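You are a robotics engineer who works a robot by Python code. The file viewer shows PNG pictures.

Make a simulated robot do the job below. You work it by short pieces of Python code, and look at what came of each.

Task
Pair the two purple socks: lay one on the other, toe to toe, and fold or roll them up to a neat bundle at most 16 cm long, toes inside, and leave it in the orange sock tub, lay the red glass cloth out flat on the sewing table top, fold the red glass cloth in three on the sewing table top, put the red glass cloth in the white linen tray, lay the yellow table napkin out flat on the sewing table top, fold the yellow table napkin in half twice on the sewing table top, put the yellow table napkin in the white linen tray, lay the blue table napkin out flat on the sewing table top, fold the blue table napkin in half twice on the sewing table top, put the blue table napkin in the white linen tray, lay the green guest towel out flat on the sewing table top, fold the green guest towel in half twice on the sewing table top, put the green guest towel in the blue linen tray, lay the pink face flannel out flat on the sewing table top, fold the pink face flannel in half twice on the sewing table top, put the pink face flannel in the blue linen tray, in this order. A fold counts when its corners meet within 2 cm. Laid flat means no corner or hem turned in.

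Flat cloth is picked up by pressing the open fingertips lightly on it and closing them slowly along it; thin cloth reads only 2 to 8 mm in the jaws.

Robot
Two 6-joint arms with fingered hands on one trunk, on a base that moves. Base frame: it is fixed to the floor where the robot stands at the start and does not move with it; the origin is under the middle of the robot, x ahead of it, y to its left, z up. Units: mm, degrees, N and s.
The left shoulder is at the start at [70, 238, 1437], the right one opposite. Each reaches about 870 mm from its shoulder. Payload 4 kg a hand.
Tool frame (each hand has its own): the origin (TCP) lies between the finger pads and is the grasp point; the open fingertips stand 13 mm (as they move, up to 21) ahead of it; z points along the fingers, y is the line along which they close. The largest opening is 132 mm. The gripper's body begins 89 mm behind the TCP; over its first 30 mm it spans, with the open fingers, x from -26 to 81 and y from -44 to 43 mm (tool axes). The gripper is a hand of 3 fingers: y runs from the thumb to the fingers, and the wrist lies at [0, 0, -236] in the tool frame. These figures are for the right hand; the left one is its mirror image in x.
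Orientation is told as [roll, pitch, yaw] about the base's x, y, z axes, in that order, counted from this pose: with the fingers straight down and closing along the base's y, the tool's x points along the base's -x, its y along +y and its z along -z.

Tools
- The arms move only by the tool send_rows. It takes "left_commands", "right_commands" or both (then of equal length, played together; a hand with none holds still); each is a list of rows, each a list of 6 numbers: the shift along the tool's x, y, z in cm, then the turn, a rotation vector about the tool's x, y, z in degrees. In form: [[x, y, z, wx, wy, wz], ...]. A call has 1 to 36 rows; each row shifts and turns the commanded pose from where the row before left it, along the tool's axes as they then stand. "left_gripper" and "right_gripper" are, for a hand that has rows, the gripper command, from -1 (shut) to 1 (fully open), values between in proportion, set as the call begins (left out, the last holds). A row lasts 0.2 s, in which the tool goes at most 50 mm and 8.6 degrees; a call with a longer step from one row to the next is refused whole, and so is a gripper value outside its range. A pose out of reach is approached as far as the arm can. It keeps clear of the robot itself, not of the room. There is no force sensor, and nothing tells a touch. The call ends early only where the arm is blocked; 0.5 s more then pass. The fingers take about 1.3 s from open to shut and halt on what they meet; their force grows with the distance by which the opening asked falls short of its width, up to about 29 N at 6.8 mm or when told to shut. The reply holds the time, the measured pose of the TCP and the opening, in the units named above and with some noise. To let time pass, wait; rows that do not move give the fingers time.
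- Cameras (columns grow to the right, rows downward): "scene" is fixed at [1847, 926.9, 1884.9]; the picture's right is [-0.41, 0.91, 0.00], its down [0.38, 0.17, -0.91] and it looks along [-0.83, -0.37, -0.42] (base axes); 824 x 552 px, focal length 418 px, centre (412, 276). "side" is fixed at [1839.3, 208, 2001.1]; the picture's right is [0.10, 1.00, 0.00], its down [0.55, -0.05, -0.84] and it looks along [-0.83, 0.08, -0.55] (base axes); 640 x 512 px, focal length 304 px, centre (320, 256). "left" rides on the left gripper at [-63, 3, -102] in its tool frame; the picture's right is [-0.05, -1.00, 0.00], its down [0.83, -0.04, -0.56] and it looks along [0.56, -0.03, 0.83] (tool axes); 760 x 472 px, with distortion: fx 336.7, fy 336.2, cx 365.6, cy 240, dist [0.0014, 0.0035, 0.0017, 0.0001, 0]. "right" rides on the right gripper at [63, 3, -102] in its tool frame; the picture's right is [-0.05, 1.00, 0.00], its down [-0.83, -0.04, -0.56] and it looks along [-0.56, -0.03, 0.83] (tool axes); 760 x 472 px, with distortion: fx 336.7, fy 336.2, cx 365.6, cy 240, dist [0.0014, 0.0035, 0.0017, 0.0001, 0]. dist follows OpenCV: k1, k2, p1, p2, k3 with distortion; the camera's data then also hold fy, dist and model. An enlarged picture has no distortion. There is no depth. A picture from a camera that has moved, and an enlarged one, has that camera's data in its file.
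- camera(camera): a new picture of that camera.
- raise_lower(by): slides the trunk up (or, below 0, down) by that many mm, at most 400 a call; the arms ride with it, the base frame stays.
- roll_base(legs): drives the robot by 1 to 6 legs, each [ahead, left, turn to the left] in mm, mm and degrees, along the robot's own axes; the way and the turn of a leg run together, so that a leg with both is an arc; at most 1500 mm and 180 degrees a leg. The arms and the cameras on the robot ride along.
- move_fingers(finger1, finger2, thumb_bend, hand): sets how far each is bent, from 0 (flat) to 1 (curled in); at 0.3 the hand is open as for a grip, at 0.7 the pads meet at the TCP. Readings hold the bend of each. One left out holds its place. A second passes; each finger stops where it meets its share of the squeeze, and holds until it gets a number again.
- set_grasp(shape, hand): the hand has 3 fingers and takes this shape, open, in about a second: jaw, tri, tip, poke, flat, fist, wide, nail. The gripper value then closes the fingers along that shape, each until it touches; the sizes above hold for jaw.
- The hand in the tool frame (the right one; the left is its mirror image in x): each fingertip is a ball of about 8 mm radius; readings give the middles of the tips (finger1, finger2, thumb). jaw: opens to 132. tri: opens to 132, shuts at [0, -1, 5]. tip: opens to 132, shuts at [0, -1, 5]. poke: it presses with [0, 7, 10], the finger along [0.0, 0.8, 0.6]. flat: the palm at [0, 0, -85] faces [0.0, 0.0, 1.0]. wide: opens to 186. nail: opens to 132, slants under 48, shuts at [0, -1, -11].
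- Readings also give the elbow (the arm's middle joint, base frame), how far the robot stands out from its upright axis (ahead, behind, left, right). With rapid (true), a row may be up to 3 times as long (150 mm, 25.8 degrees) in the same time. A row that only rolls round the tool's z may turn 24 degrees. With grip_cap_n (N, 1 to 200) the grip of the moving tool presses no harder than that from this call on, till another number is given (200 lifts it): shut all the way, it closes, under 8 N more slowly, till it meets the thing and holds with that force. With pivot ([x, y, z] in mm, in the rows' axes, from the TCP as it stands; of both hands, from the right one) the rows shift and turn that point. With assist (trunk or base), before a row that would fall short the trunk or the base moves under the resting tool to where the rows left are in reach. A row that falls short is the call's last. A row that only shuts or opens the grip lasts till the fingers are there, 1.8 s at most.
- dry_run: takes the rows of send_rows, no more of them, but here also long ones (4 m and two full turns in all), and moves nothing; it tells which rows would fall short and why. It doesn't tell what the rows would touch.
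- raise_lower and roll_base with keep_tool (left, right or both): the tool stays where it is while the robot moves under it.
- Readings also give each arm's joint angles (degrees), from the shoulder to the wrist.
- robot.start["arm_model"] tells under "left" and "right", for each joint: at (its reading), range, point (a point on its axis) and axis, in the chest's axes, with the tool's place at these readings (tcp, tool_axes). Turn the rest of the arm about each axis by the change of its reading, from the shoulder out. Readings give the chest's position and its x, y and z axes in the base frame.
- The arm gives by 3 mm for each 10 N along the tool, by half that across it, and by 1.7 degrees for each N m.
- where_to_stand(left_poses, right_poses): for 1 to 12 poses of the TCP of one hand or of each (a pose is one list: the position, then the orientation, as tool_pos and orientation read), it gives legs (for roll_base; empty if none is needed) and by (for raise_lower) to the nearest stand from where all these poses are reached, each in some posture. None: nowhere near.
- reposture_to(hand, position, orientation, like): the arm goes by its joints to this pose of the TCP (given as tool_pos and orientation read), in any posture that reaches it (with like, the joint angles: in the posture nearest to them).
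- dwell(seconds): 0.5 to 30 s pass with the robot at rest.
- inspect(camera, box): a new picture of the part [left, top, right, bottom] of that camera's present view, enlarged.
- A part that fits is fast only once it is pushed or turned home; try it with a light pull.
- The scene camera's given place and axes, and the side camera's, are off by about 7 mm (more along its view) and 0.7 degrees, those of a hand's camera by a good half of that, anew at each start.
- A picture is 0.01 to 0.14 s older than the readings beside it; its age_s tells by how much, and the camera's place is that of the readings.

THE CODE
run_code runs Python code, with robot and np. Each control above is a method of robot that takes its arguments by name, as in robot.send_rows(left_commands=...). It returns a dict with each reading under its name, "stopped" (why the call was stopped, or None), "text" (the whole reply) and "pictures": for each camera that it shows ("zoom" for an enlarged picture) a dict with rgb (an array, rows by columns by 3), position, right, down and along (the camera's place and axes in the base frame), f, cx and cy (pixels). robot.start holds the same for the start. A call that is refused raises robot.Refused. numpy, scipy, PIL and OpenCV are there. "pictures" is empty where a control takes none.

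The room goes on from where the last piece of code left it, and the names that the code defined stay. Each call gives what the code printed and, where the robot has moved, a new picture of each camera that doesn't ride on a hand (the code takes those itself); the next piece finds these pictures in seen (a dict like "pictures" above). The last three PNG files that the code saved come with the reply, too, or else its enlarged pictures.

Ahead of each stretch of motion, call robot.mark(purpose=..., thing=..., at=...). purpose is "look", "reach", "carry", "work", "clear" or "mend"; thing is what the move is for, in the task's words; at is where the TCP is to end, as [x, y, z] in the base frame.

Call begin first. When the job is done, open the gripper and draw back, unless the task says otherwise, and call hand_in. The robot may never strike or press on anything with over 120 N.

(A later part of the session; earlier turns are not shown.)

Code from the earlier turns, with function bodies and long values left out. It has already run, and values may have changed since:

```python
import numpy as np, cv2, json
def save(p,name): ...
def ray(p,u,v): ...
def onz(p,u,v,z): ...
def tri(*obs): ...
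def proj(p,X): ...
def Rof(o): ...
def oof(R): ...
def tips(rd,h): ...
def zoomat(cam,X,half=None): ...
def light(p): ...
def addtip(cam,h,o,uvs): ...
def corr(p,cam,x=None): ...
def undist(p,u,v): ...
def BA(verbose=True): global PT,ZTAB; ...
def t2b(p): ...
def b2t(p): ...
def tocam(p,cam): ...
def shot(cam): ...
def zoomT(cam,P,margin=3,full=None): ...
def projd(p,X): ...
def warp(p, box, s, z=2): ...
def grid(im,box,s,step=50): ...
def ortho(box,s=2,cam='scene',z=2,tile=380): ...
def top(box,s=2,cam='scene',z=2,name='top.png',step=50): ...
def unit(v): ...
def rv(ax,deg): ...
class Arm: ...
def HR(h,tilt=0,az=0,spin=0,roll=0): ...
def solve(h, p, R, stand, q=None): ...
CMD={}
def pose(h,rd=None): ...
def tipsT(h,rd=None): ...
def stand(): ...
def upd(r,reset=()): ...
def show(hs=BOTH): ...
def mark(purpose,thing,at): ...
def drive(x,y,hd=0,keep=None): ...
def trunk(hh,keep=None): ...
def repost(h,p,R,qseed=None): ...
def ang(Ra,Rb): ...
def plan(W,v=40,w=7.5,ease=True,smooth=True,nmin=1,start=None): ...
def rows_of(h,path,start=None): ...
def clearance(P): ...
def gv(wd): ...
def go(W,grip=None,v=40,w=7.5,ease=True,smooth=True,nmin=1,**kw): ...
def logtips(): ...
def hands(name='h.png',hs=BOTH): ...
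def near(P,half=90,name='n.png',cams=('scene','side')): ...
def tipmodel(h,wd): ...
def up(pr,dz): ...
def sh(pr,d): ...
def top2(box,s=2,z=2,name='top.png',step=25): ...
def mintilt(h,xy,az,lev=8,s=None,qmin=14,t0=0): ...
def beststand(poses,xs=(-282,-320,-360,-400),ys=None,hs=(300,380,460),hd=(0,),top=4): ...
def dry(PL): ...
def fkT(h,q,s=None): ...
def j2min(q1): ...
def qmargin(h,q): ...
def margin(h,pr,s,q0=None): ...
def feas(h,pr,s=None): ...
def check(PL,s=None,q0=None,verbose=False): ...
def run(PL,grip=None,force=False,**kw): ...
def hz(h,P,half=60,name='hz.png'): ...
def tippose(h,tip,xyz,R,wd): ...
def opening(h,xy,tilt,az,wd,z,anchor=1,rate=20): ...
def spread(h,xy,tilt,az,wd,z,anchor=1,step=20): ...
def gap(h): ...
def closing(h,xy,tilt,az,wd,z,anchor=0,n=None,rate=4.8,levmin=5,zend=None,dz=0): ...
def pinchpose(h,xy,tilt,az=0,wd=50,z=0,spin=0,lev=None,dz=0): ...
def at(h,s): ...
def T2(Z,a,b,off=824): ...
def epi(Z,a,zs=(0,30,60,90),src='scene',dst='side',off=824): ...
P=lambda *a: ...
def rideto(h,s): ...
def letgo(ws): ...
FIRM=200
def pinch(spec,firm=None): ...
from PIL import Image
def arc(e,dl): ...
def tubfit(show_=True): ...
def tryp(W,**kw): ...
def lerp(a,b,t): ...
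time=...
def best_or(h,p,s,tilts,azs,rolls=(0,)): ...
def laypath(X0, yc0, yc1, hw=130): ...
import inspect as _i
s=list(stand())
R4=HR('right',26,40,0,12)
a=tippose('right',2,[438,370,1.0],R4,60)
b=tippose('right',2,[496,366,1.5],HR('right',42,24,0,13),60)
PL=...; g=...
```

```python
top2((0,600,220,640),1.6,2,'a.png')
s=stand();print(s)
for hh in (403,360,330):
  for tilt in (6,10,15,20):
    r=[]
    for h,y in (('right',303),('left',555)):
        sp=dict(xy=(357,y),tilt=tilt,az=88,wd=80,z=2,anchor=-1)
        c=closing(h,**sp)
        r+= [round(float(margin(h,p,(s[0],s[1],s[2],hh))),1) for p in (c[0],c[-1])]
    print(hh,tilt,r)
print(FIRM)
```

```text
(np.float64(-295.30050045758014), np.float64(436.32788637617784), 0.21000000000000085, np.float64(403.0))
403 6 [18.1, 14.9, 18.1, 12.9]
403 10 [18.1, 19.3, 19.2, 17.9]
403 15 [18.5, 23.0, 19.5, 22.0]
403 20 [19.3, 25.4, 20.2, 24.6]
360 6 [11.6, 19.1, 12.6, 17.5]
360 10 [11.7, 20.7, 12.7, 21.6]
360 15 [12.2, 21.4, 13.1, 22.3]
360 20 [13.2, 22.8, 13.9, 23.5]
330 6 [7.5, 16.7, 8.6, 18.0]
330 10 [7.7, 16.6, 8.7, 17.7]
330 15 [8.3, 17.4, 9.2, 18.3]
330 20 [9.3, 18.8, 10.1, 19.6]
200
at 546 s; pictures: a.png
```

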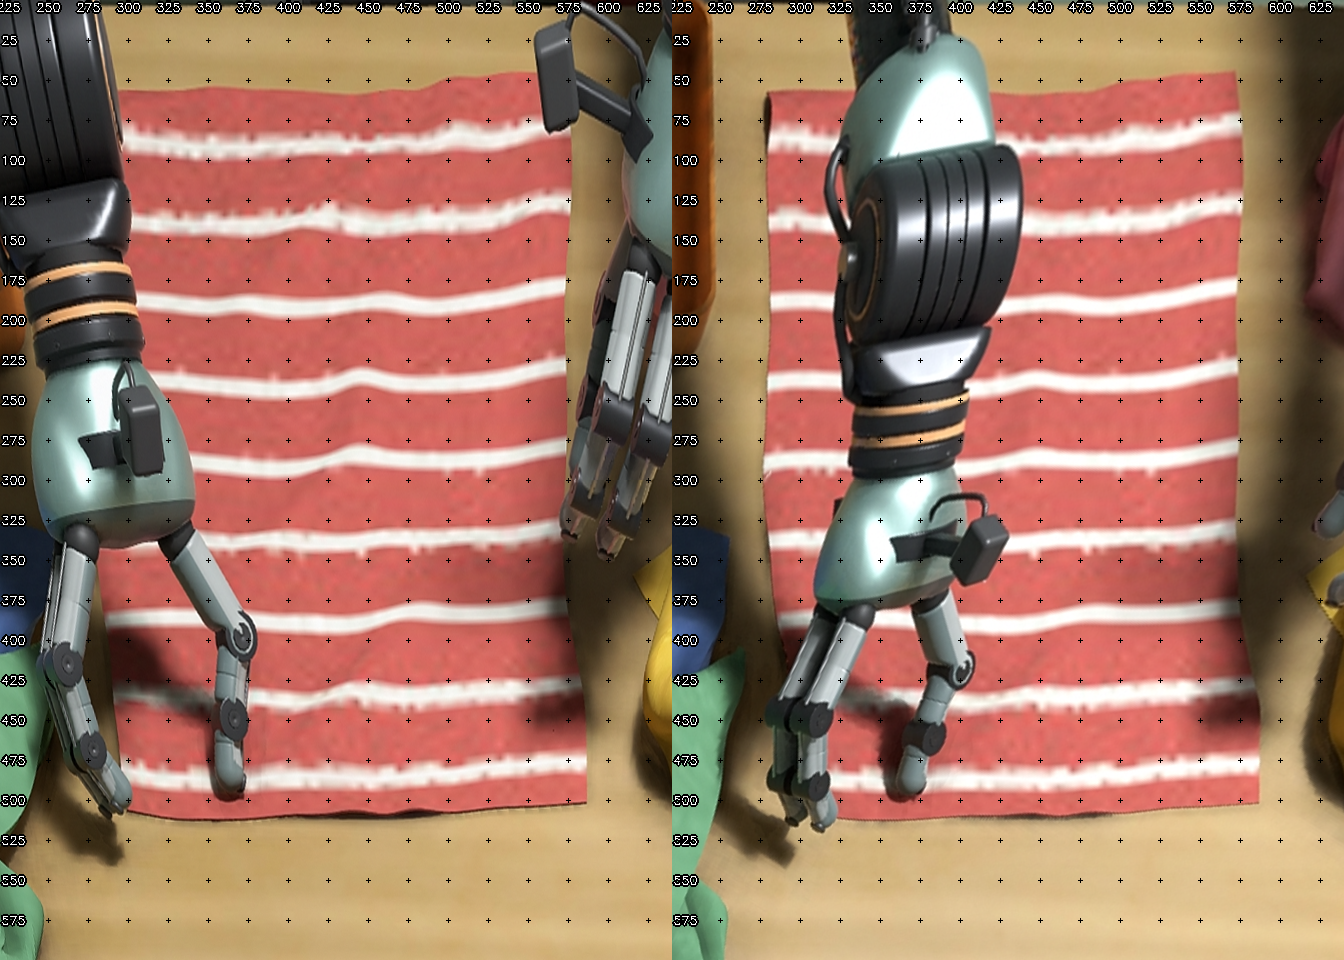

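```python
SP={'right':dict(xy=(357,308),tilt=8,az=88,wd=80,z=1.5,anchor=-1),'left':dict(xy=(350,551),tilt=8,az=88,wd=80,z=1.5,anchor=-1)}
A={h:at(h,SP[h]) for h in SP}
W={'right':[sh(CMD['right'],[-3,0,25]),(P(420,305,70),HR('right',22,60,0,6)),up(A['right'],35)],
   'left':[sh(CMD['left'],[-5,-2,0]),(P(375,565,75),HR('left',14,87,0,7)),up(A['left'],35)]}
g,PL=tryp(W,v=[15,35,30])
print(g,len(PL['left']))
if g:
    mark('reach','red glass cloth',A['right'][0]);run(PL,grip={'left':80,'right':80})
    time.sleep(1.5)
    show(['left','right'])
    top2((0,600,220,640),1.6,2,'a.png')
    hands(name='h.png')
```

```text
True 12
left tcp [351.2 551.1  49.5] err [ 0.9 -0.6 -0.4] ang 0.4 w 78.0 tipz [39.9 36.9 36.2] q [  49.  -10.   58.    1. -104.   10.]
right tcp [356.3 307.6  49.4] err [-1.1  0.2 -0.5] ang 0.3 w 80.2 tipz [39.4 36.5 36.3] q [  50.   -8.   56.    2. -104.    9.]
stand [-293.4  435.     0.2  403.6] t 549.2
at 549 s; pictures: scene, side, a.png, h.png
```

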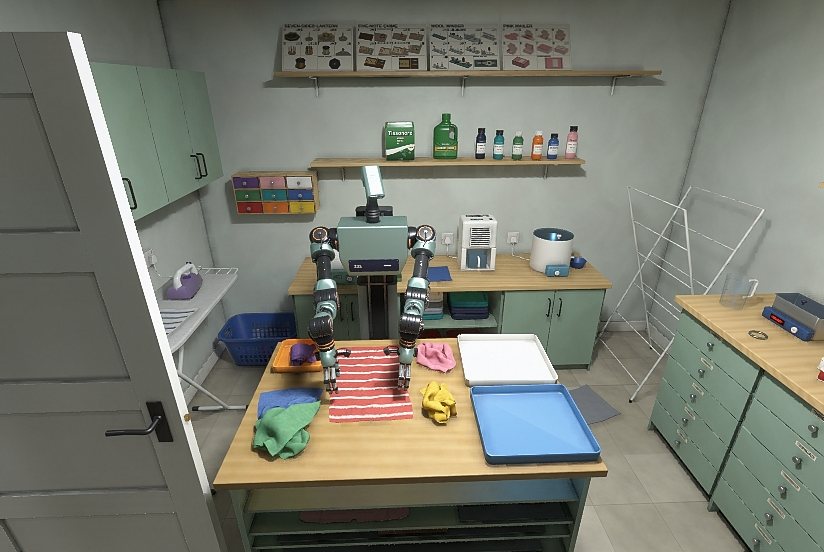

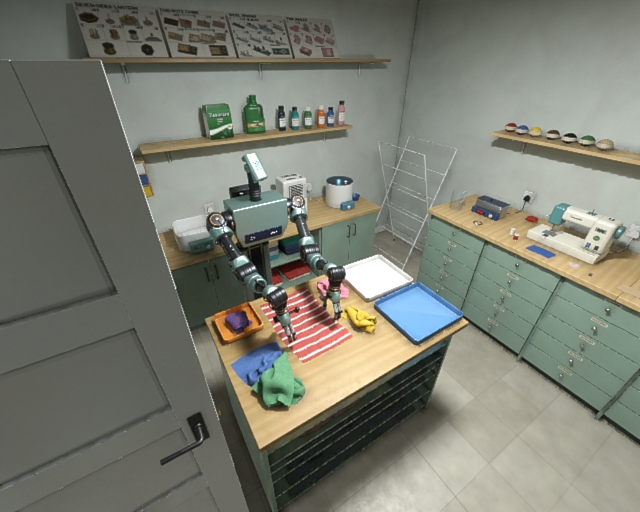

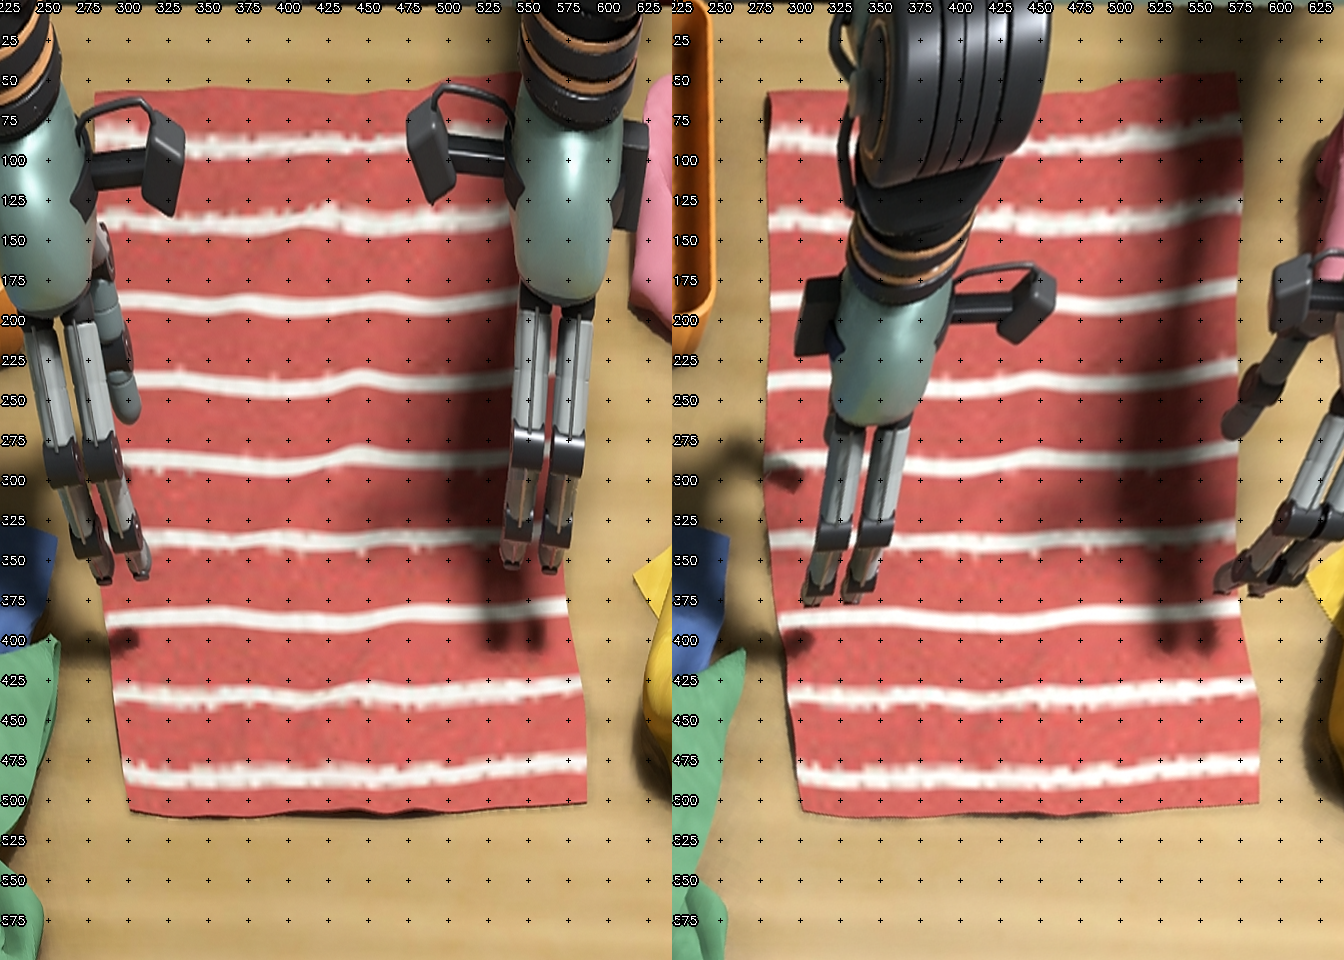

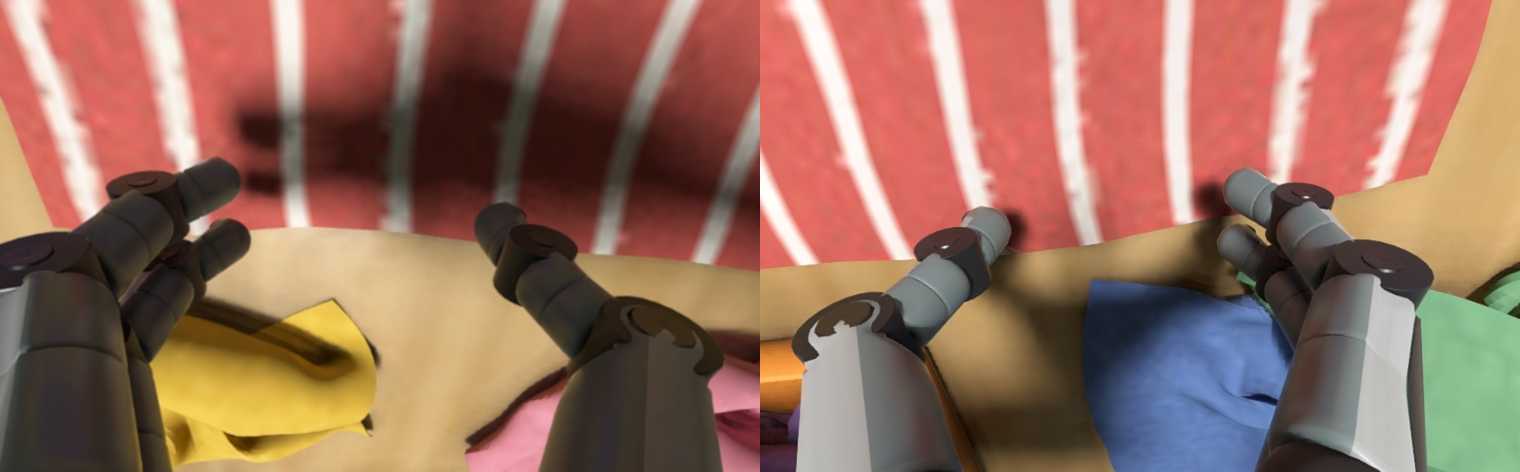

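```python
upd(robot.dwell(seconds=1.0))
g,PL=tryp({h:[up(A[h],8),A[h]] for h in A},v=[15,4])
mark('reach','red glass cloth',A['right'][0])
run(PL);show(['left','right'])
pinch(SP);show(['left','right'])
top2((0,600,220,640),1.6,2,'a.png')
hands(name='h.png')
```

```text
left tcp [350.3 551.   15.1] err [-0.  -0.7  0.2] ang 0.3 w 78.2 tipz [5.2 2.3 1.2] q [ 48. -10.  53.   2. -99.   9.]
right tcp [357.7 306.3  17. ] err [ 0.3 -1.   2.1] ang 0.3 w 80.0 tipz [7.  4.1 3.9] q [ 50.  -8.  51.   3. -98.   9.]
stand [-295.6  434.8    0.2  403.8] t 551.6
gaps {'right': array([13.7, 13.4]), 'left': array([11.1, 10.6])}
left tcp [391.8 551.7  17.7] err [ 1.9 -1.3  1.8] ang 0.4 w 0.2 tipz [6.  4.8 5.3] q [ 54.  -9.  43.   2. -89.   8.]
right tcp [398.2 304.3  17. ] err [ 1.3 -1.7  1.1] ang 0.5 w 0.0 tipz [5.8 3.5 4.2] q [ 55.  -7.  41.   3. -88.   8.]
stand [-293.6  435.5    0.2  404.1] t 556.5
at 557 s; pictures: scene, side, a.png, h.png
```

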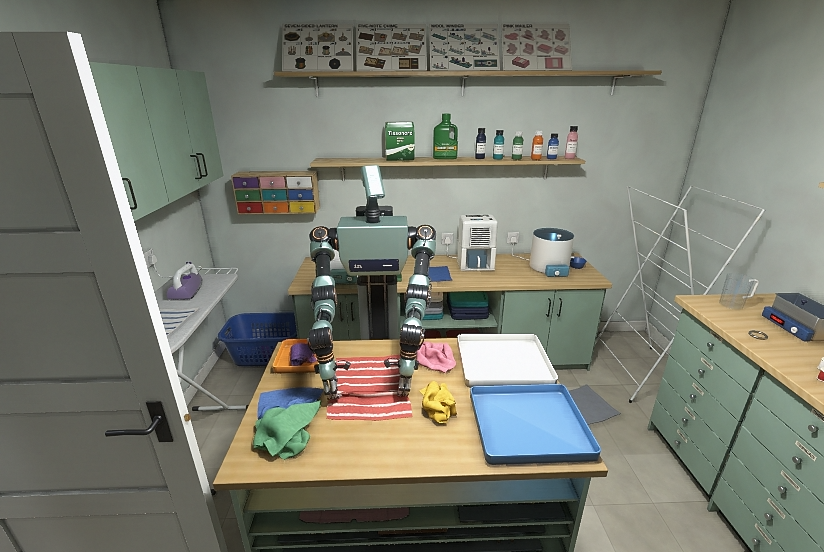

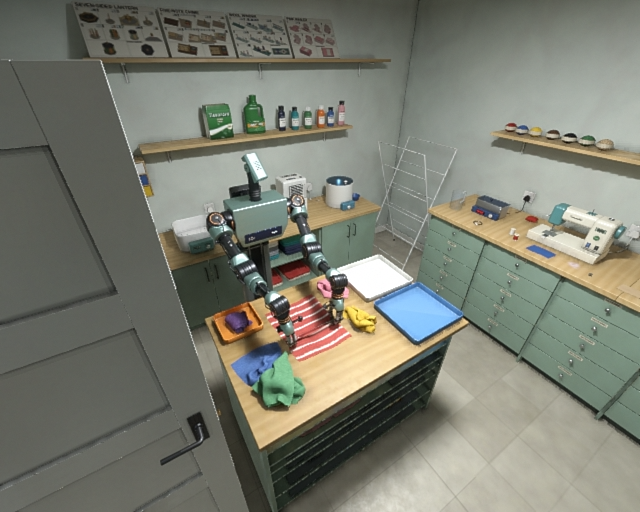

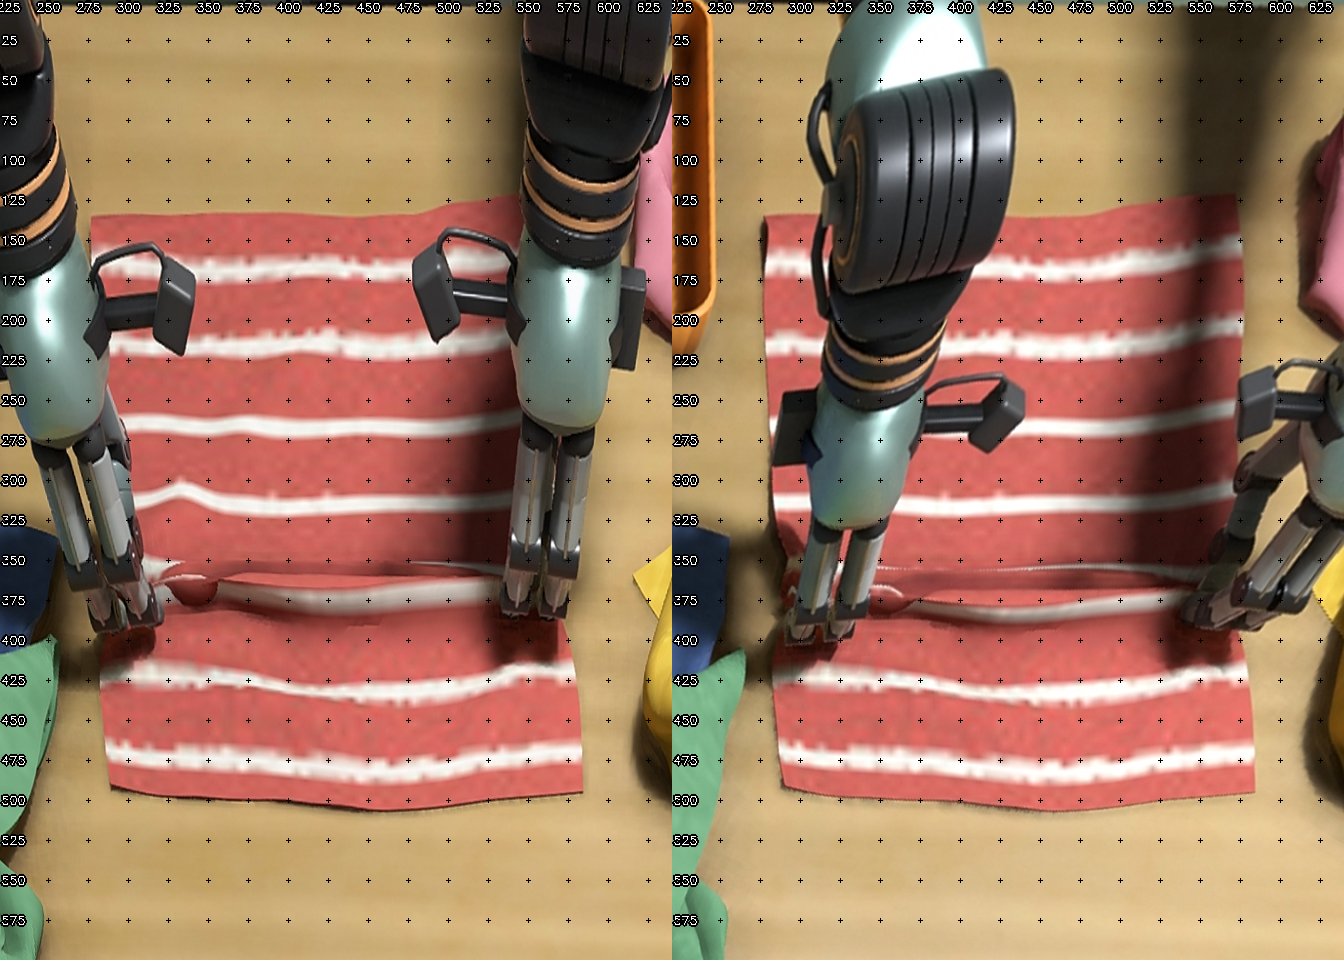

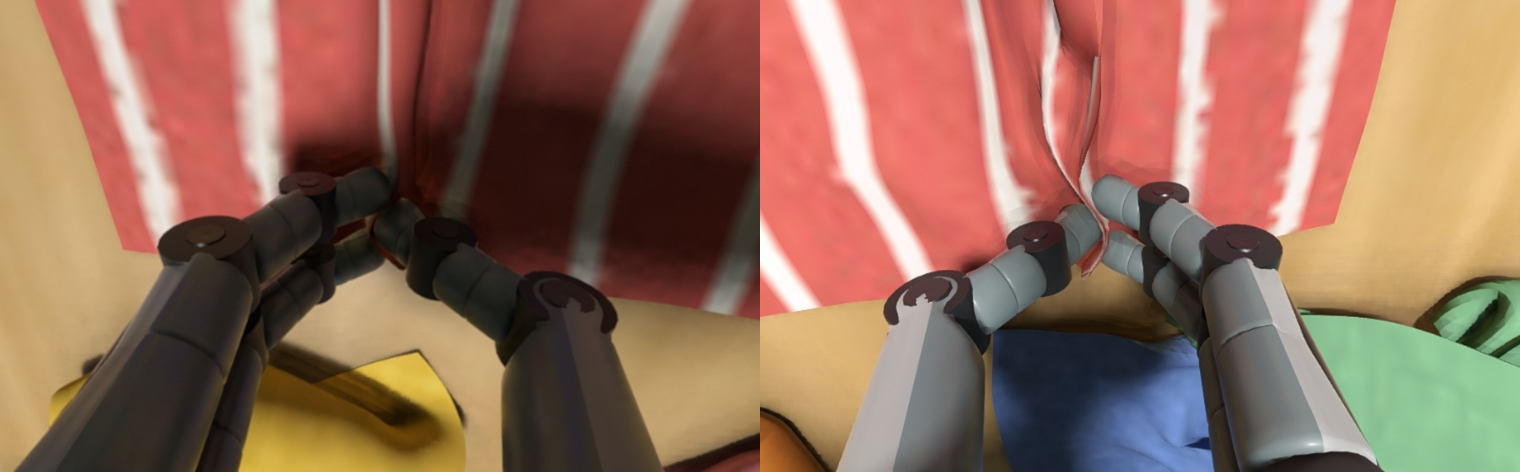

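```python
Z=near([P(398,304,15),P(392,551,15)],45,'z.png')
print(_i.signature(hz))
a=hz('left',[250,60,520,330]) if False else None
r=robot.inspect(camera='left',box=[260,40,520,320]);Image.fromarray(r['pictures']['zoom']['rgb']).save('l.png')
r=robot.inspect(camera='right',box=[220,40,480,320]);Image.fromarray(r['pictures']['zoom']['rgb']).save('r.png')
```

```text
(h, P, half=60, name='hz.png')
at 557 s; pictures: z.png, l.png, r.png
```

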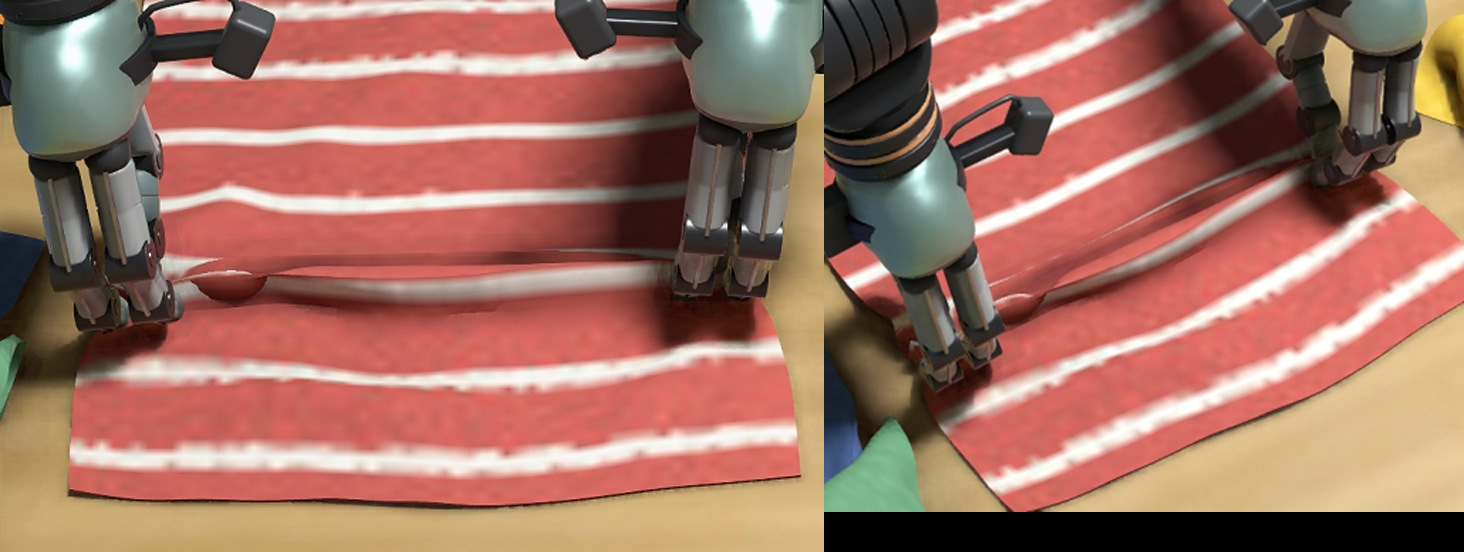

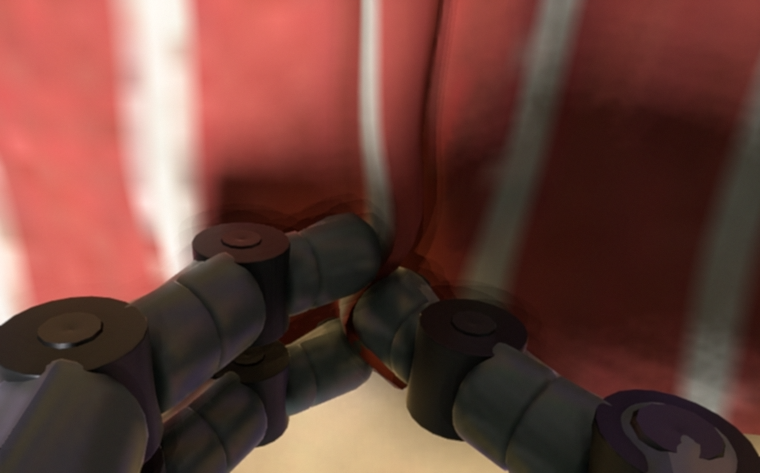

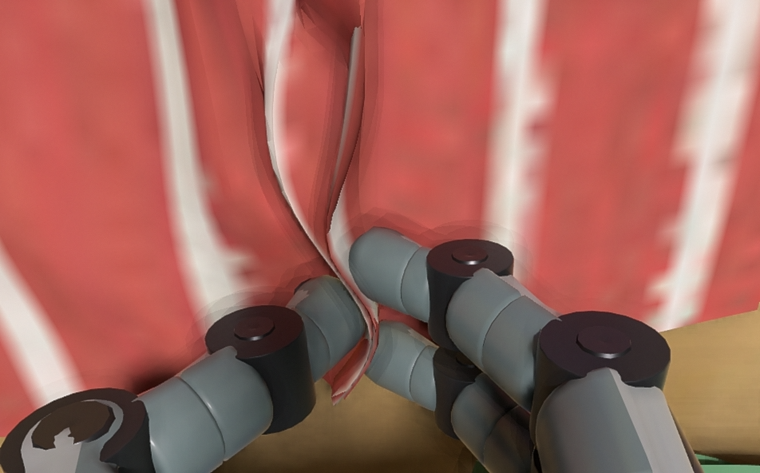

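```python
PLr={}
for h in SP:
    s=SP[h];R=HR(h,s['tilt'],s['az']);yv=R[:2,1]/np.linalg.norm(R[:2,1])
    L=[]
    for wi in (16,36,56,74,88,90):
        c=np.array(s['xy'],float)+yv*(s['wd']-wi)/2
        L.append(pinchpose(h,c,s['tilt'],s['az'],z=2.5,lev=wi-3,dz=0))
    PLr[h]=L
mark('mend','red glass cloth',PLr['right'][-1][0])
run(PLr,grip={'left':90,'right':90},grip_cap_n=200)
show(['left','right'])
top2((0,600,220,640),1.6,2,'a.png')
hands(name='h.png')
```

```text
left tcp [345.6 550.   17.4] err [ 0.2 -1.5  1.5] ang 0.3 w 84.7 tipz [6.3 4.2 3.4] q [  48.  -10.   55.    1. -100.    9.]
right tcp [352.7 306.1  17.6] err [ 0.3 -1.4  1.7] ang 0.3 w 86.6 tipz [6.4 4.1 3.6] q [  48.   -8.   54.    2. -100.    8.]
stand [-294.   435.3    0.2  404.3] t 558.4
at 559 s; pictures: scene, side, a.png, h.png
```

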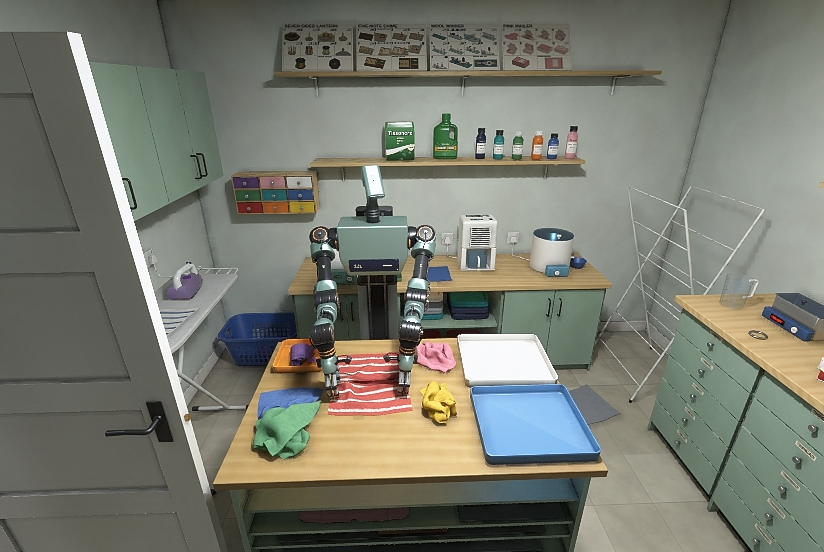

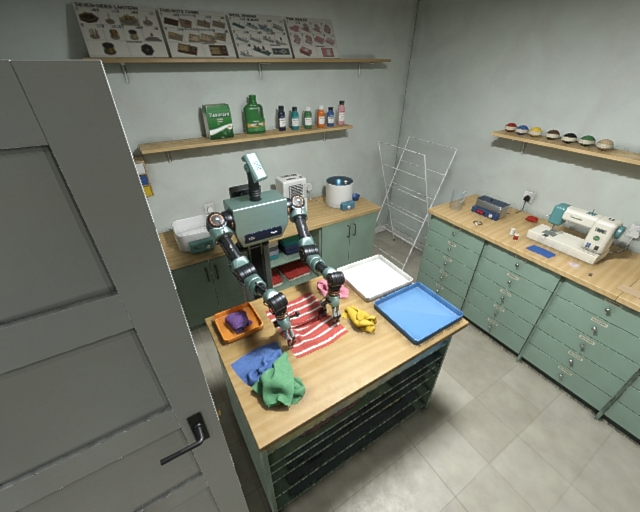

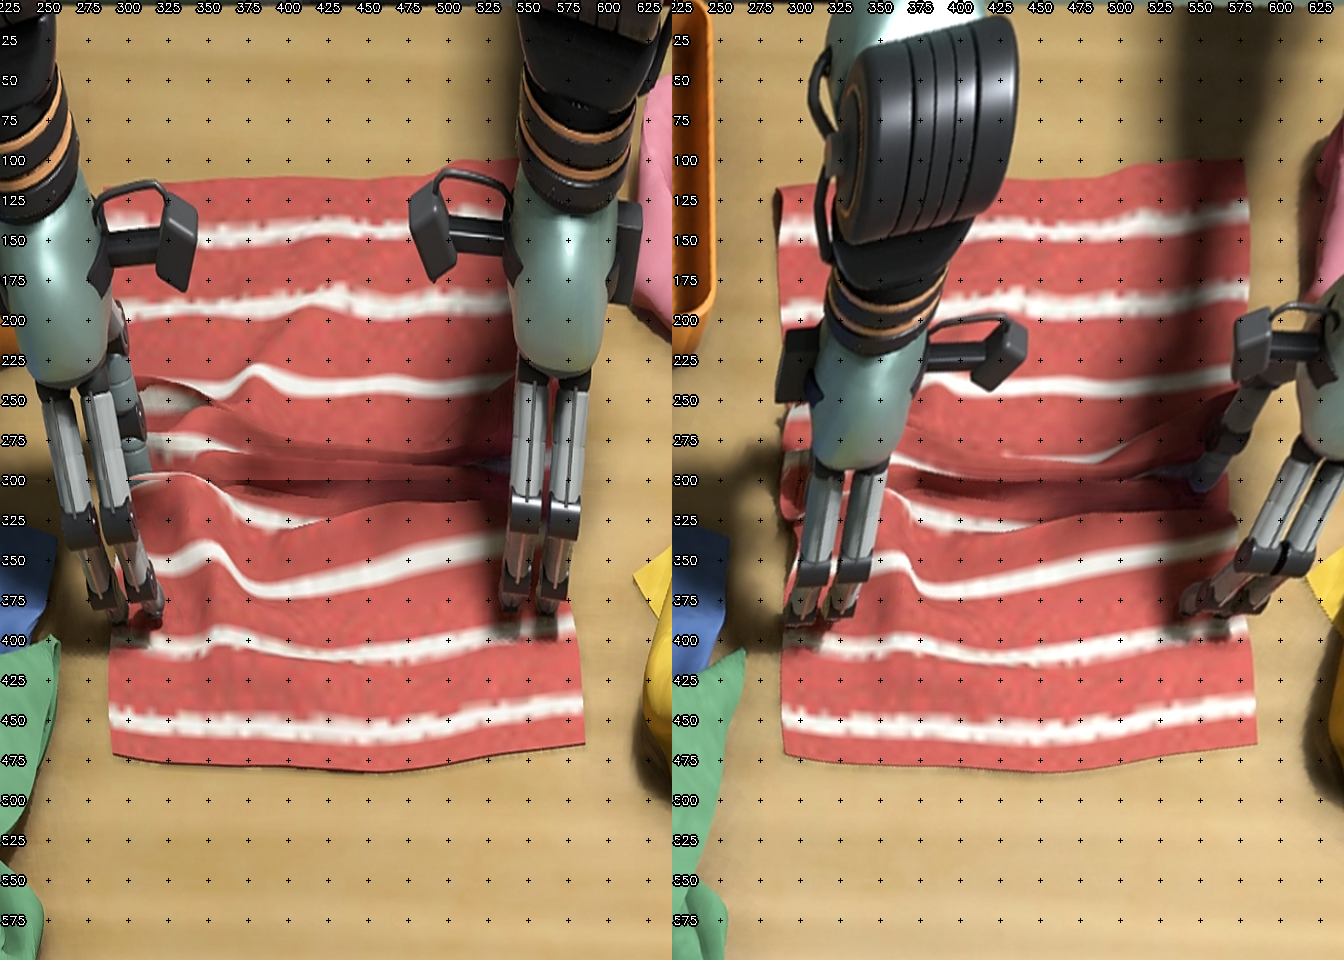

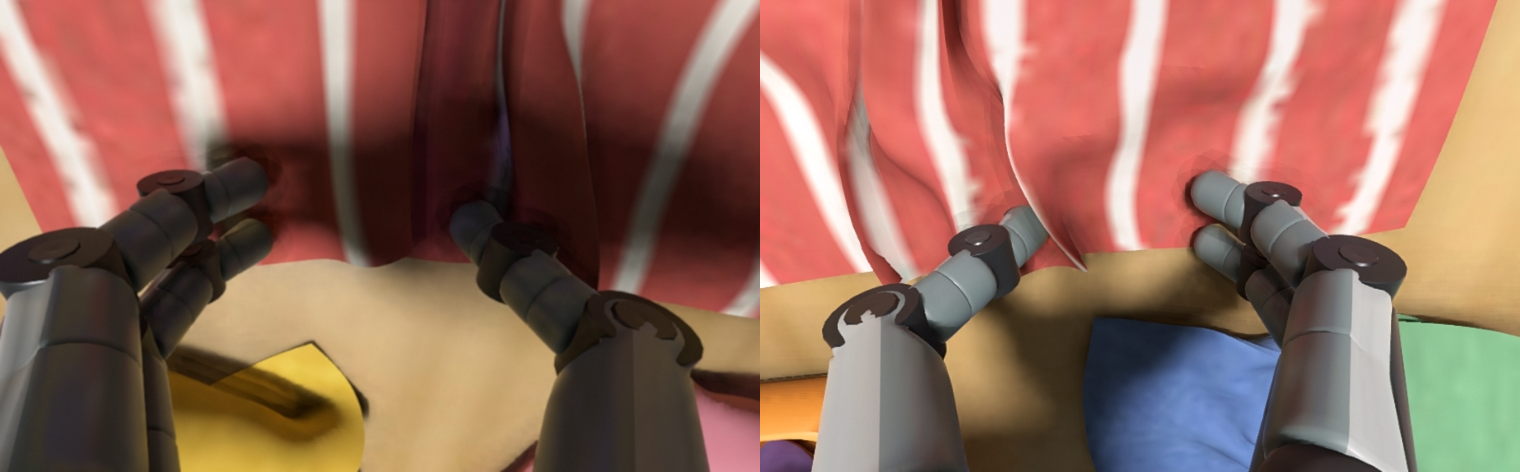

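```python
def thumbat(h,x,y,z=2,tilt=30,az=75,roll=11,wd=60): return tippose(h,2,[x,y,z],HR(h,tilt,az,0,roll),wd)
a={'right':thumbat('right',138,322),'left':thumbat('left',127,545)}
b={'right':thumbat('right',54,320),'left':thumbat('left',42,547)}
W={h:[up(CMD[h],38),(lerp(CMD[h],a[h],.55)[0]+[0,0,48],lerp(CMD[h],a[h],.8)[1]),sh(a[h],[8,0,18]),a[h]] for h in a}
g,PL=tryp(W,v=[18,35,25,6])
print(g,len(PL['left']),[round(float(margin(h,b[h],stand())),1) for h in b])
if g:
    mark('mend','red glass cloth',b['right'][0]);run(PL,grip={'left':60,'right':60});show(['left','right'])
    g,PL=tryp({h:[b[h]] for h in b},v=9)
    if g: run(PL)
    show(['left','right'])
    top2((0,600,220,640),1.6,2,'a.png')
```

```text
True 13 [6.6, 5.6]
left tcp [162.3 555.3  23.4] err [-0.4 -1.4  2.5] ang 0.6 w 58.7 tipz [23.8 12.4  5.3] q [   2.   -4.  120.   24. -102.   21.]
right tcp [172.  310.3  23.2] err [-1.8 -0.   2.3] ang 0.2 w 58.7 tipz [24.8 12.5  5. ] q [   3.   -2.  118.   25. -102.   21.]
stand [-298.3  435.6    0.2  403.5] t 561.9
left tcp [ 78.2 558.2  23.9] err [ 0.4 -0.5  3. ] ang 0.5 w 61.1 tipz [24.4 12.9  4.9] q [ -14.   -5.  135.   23. -103.   19.]
right tcp [ 91.4 307.6  23.1] err [ 1.6 -0.6  2.2] ang 0.4 w 60.0 tipz [24.8 12.4  4.4] q [ -12.   -2.  133.   25. -102.   21.]
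stand [-297.8  435.8    0.2  403.3] t 564.5
at 565 s; pictures: scene, side, a.png
```

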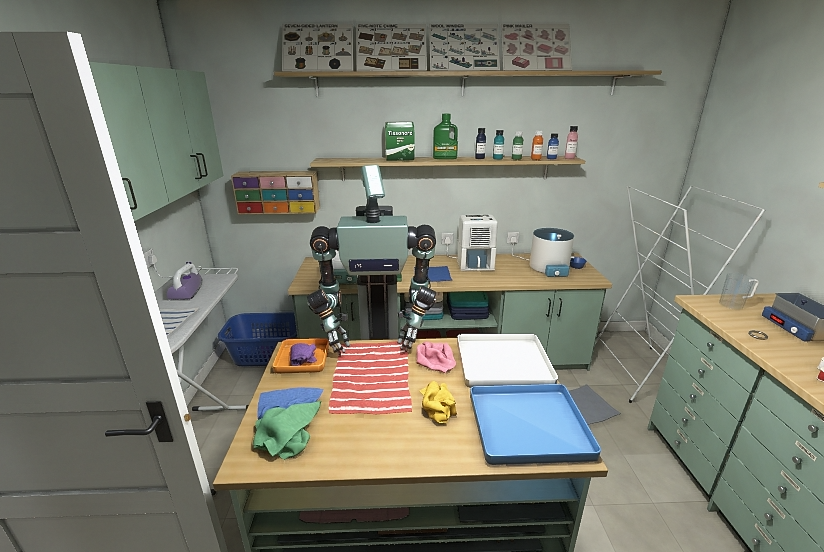

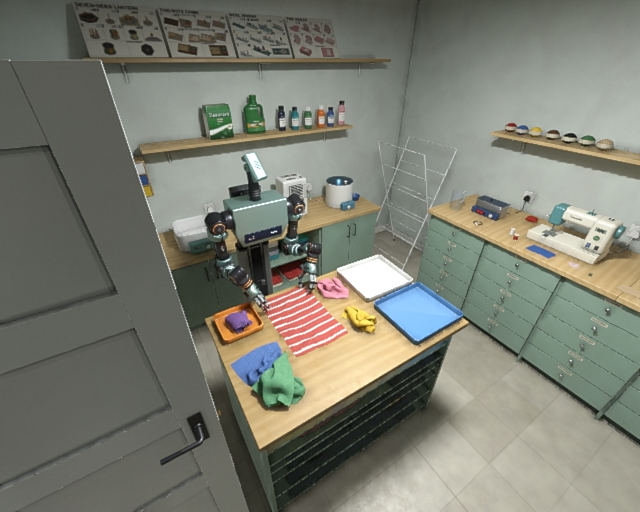

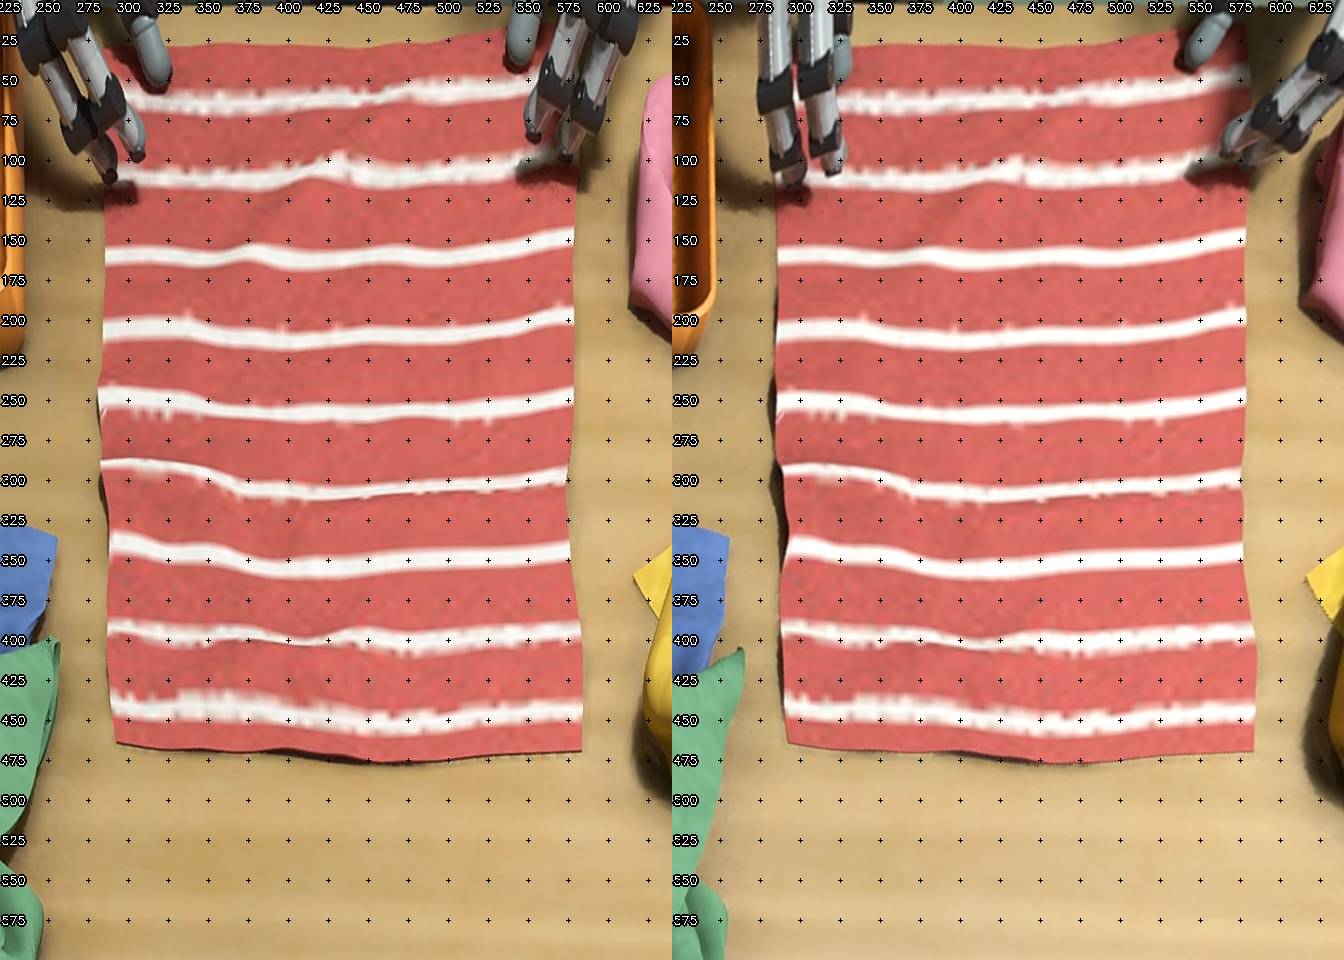

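```python
SP={'right':dict(xy=(315,310),tilt=8,az=88,wd=48,z=1.5,anchor=-1),'left':dict(xy=(320,553),tilt=8,az=88,wd=48,z=1.0,anchor=-1)}
A={h:at(h,SP[h]) for h in SP}
W={h:[sh(CMD[h],[6,0,18]),(lerp(CMD[h],A[h],.55)[0]+[0,0,36],lerp(CMD[h],A[h],.3)[1]),sh(A[h],[-6,0,20])] for h in A}
g,PL=tryp(W,v=[15,35,30])
print(g,len(PL['left']))
if g:
    mark('reach','red glass cloth',A['right'][0]);run(PL,grip={'left':48,'right':48})
    upd(robot.dwell(seconds=0.8))
    run(plan({h:[up(A[h],7),A[h]] for h in A},v=[12,4]));show(['left','right'])
    pinch(SP);show(['left','right'])
    top2((0,600,220,640),1.6,2,'a.png')
    hands(name='h.png')
```

```text
True 10
left tcp [321.9 553.2  16.8] err [ 1.6 -0.4  2.4] ang 0.4 w 47.8 tipz [7.2 2.8 4.1] q [  41.  -11.   66.   -0. -104.    8.]
right tcp [316.1 308.5  16.8] err [ 0.8 -0.8  1.9] ang 0.2 w 48.4 tipz [7.4 4.  3.6] q [  39.  -10.   70.    0. -105.    8.]
stand [-296.3  435.2    0.2  403. ] t 569.8
gaps {'right': array([11.1, 14. ]), 'left': array([12.4, 11.3])}
left tcp [347.6 551.5  17.3] err [ 3.7 -2.9  1.9] ang 0.4 w 0.0 tipz [5.9 3.1 4.9] q [ 42. -10.  64.  -0. -98.   8.]
right tcp [338.  309.2  16.9] err [-0.9  0.7  1. ] ang 0.4 w 0.0 tipz [4.9 1.5 3.3] q [  40.  -10.   68.   -1. -100.    7.]
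stand [-296.2  435.4    0.2  402.5] t 573.4
at 573 s; pictures: scene, side, a.png, h.png
```

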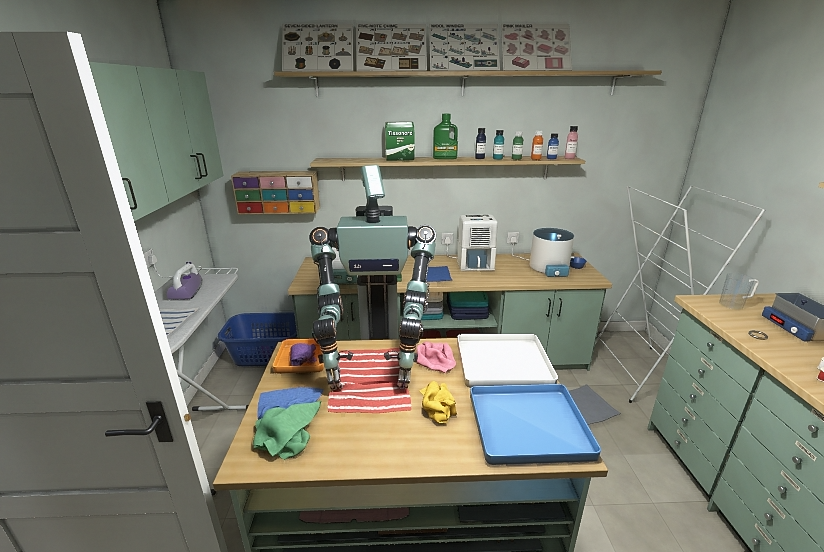

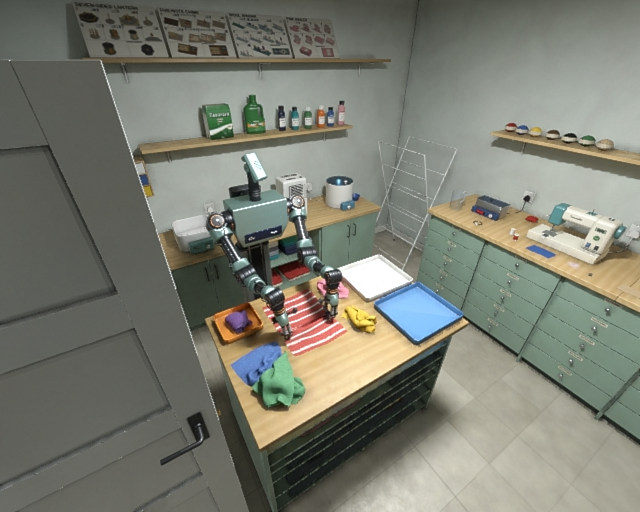

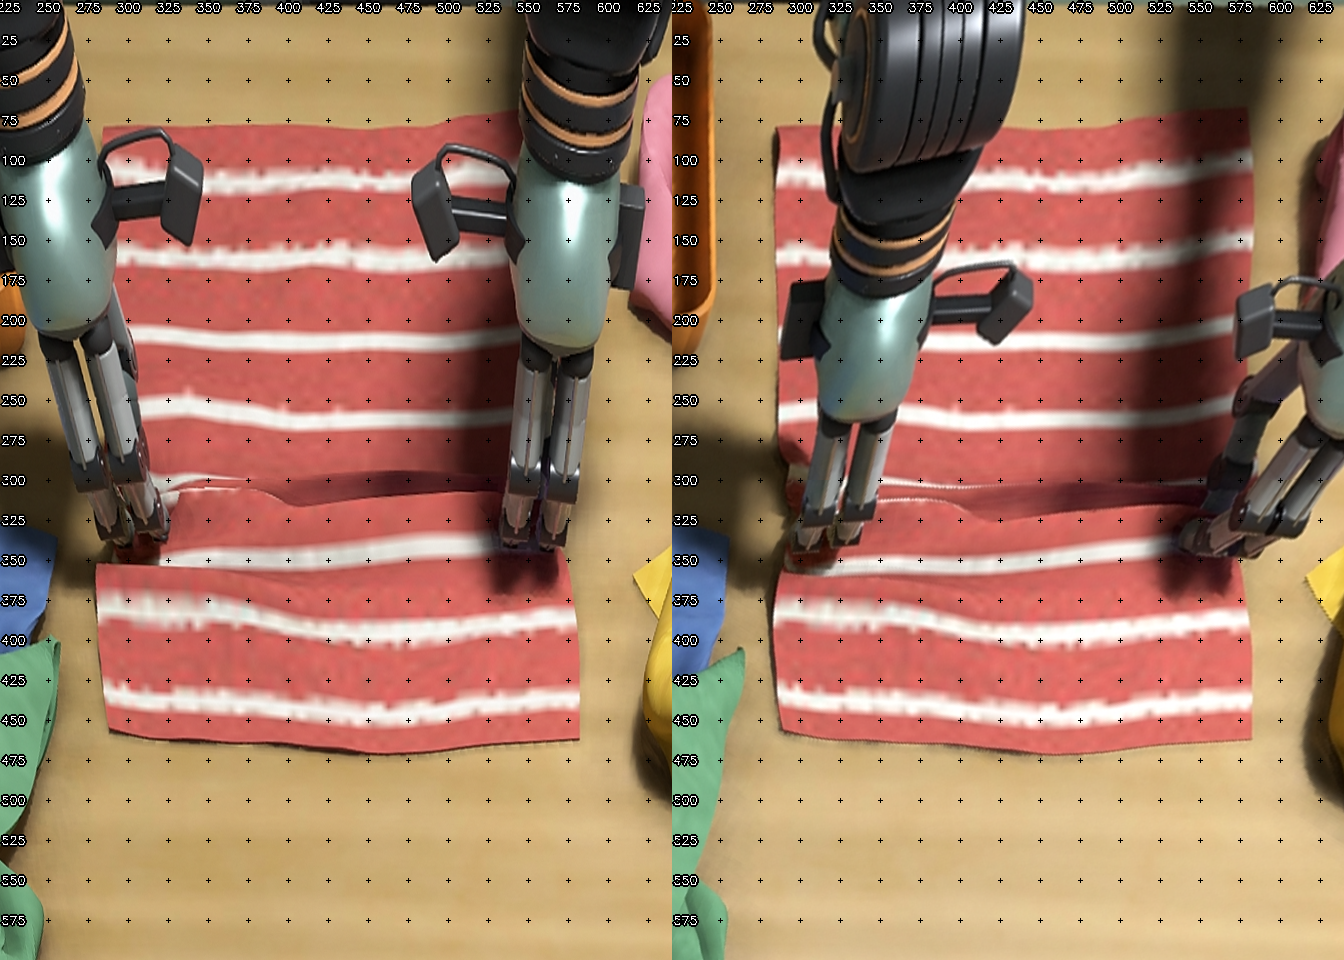

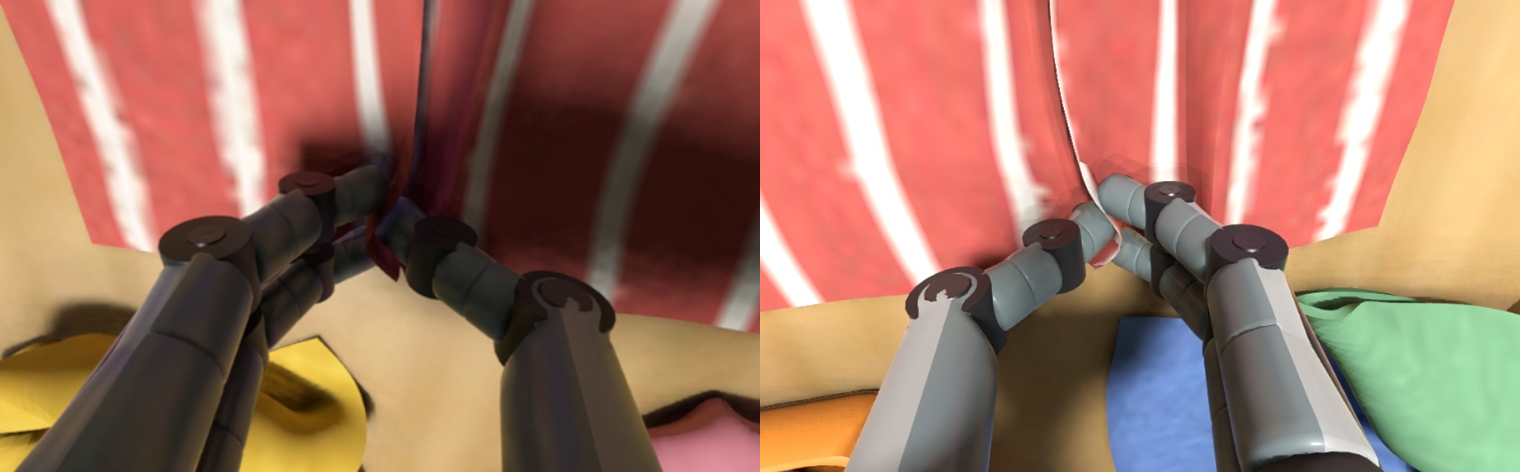

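```python
Z=near([P(338,304,15),P(345,551,15)],45,'z.png')
r=robot.inspect(camera='left',box=[280,0,560,300]);a_=r['pictures']['zoom']['rgb'];Image.fromarray(np.clip(255*(a_/255.)**0.6,0,255).astype('uint8')).save('l.png')
r=robot.inspect(camera='right',box=[200,0,480,300]);Image.fromarray(r['pictures']['zoom']['rgb']).save('r.png')
```

```text
at 573 s; pictures: z.png, l.png, r.png
```

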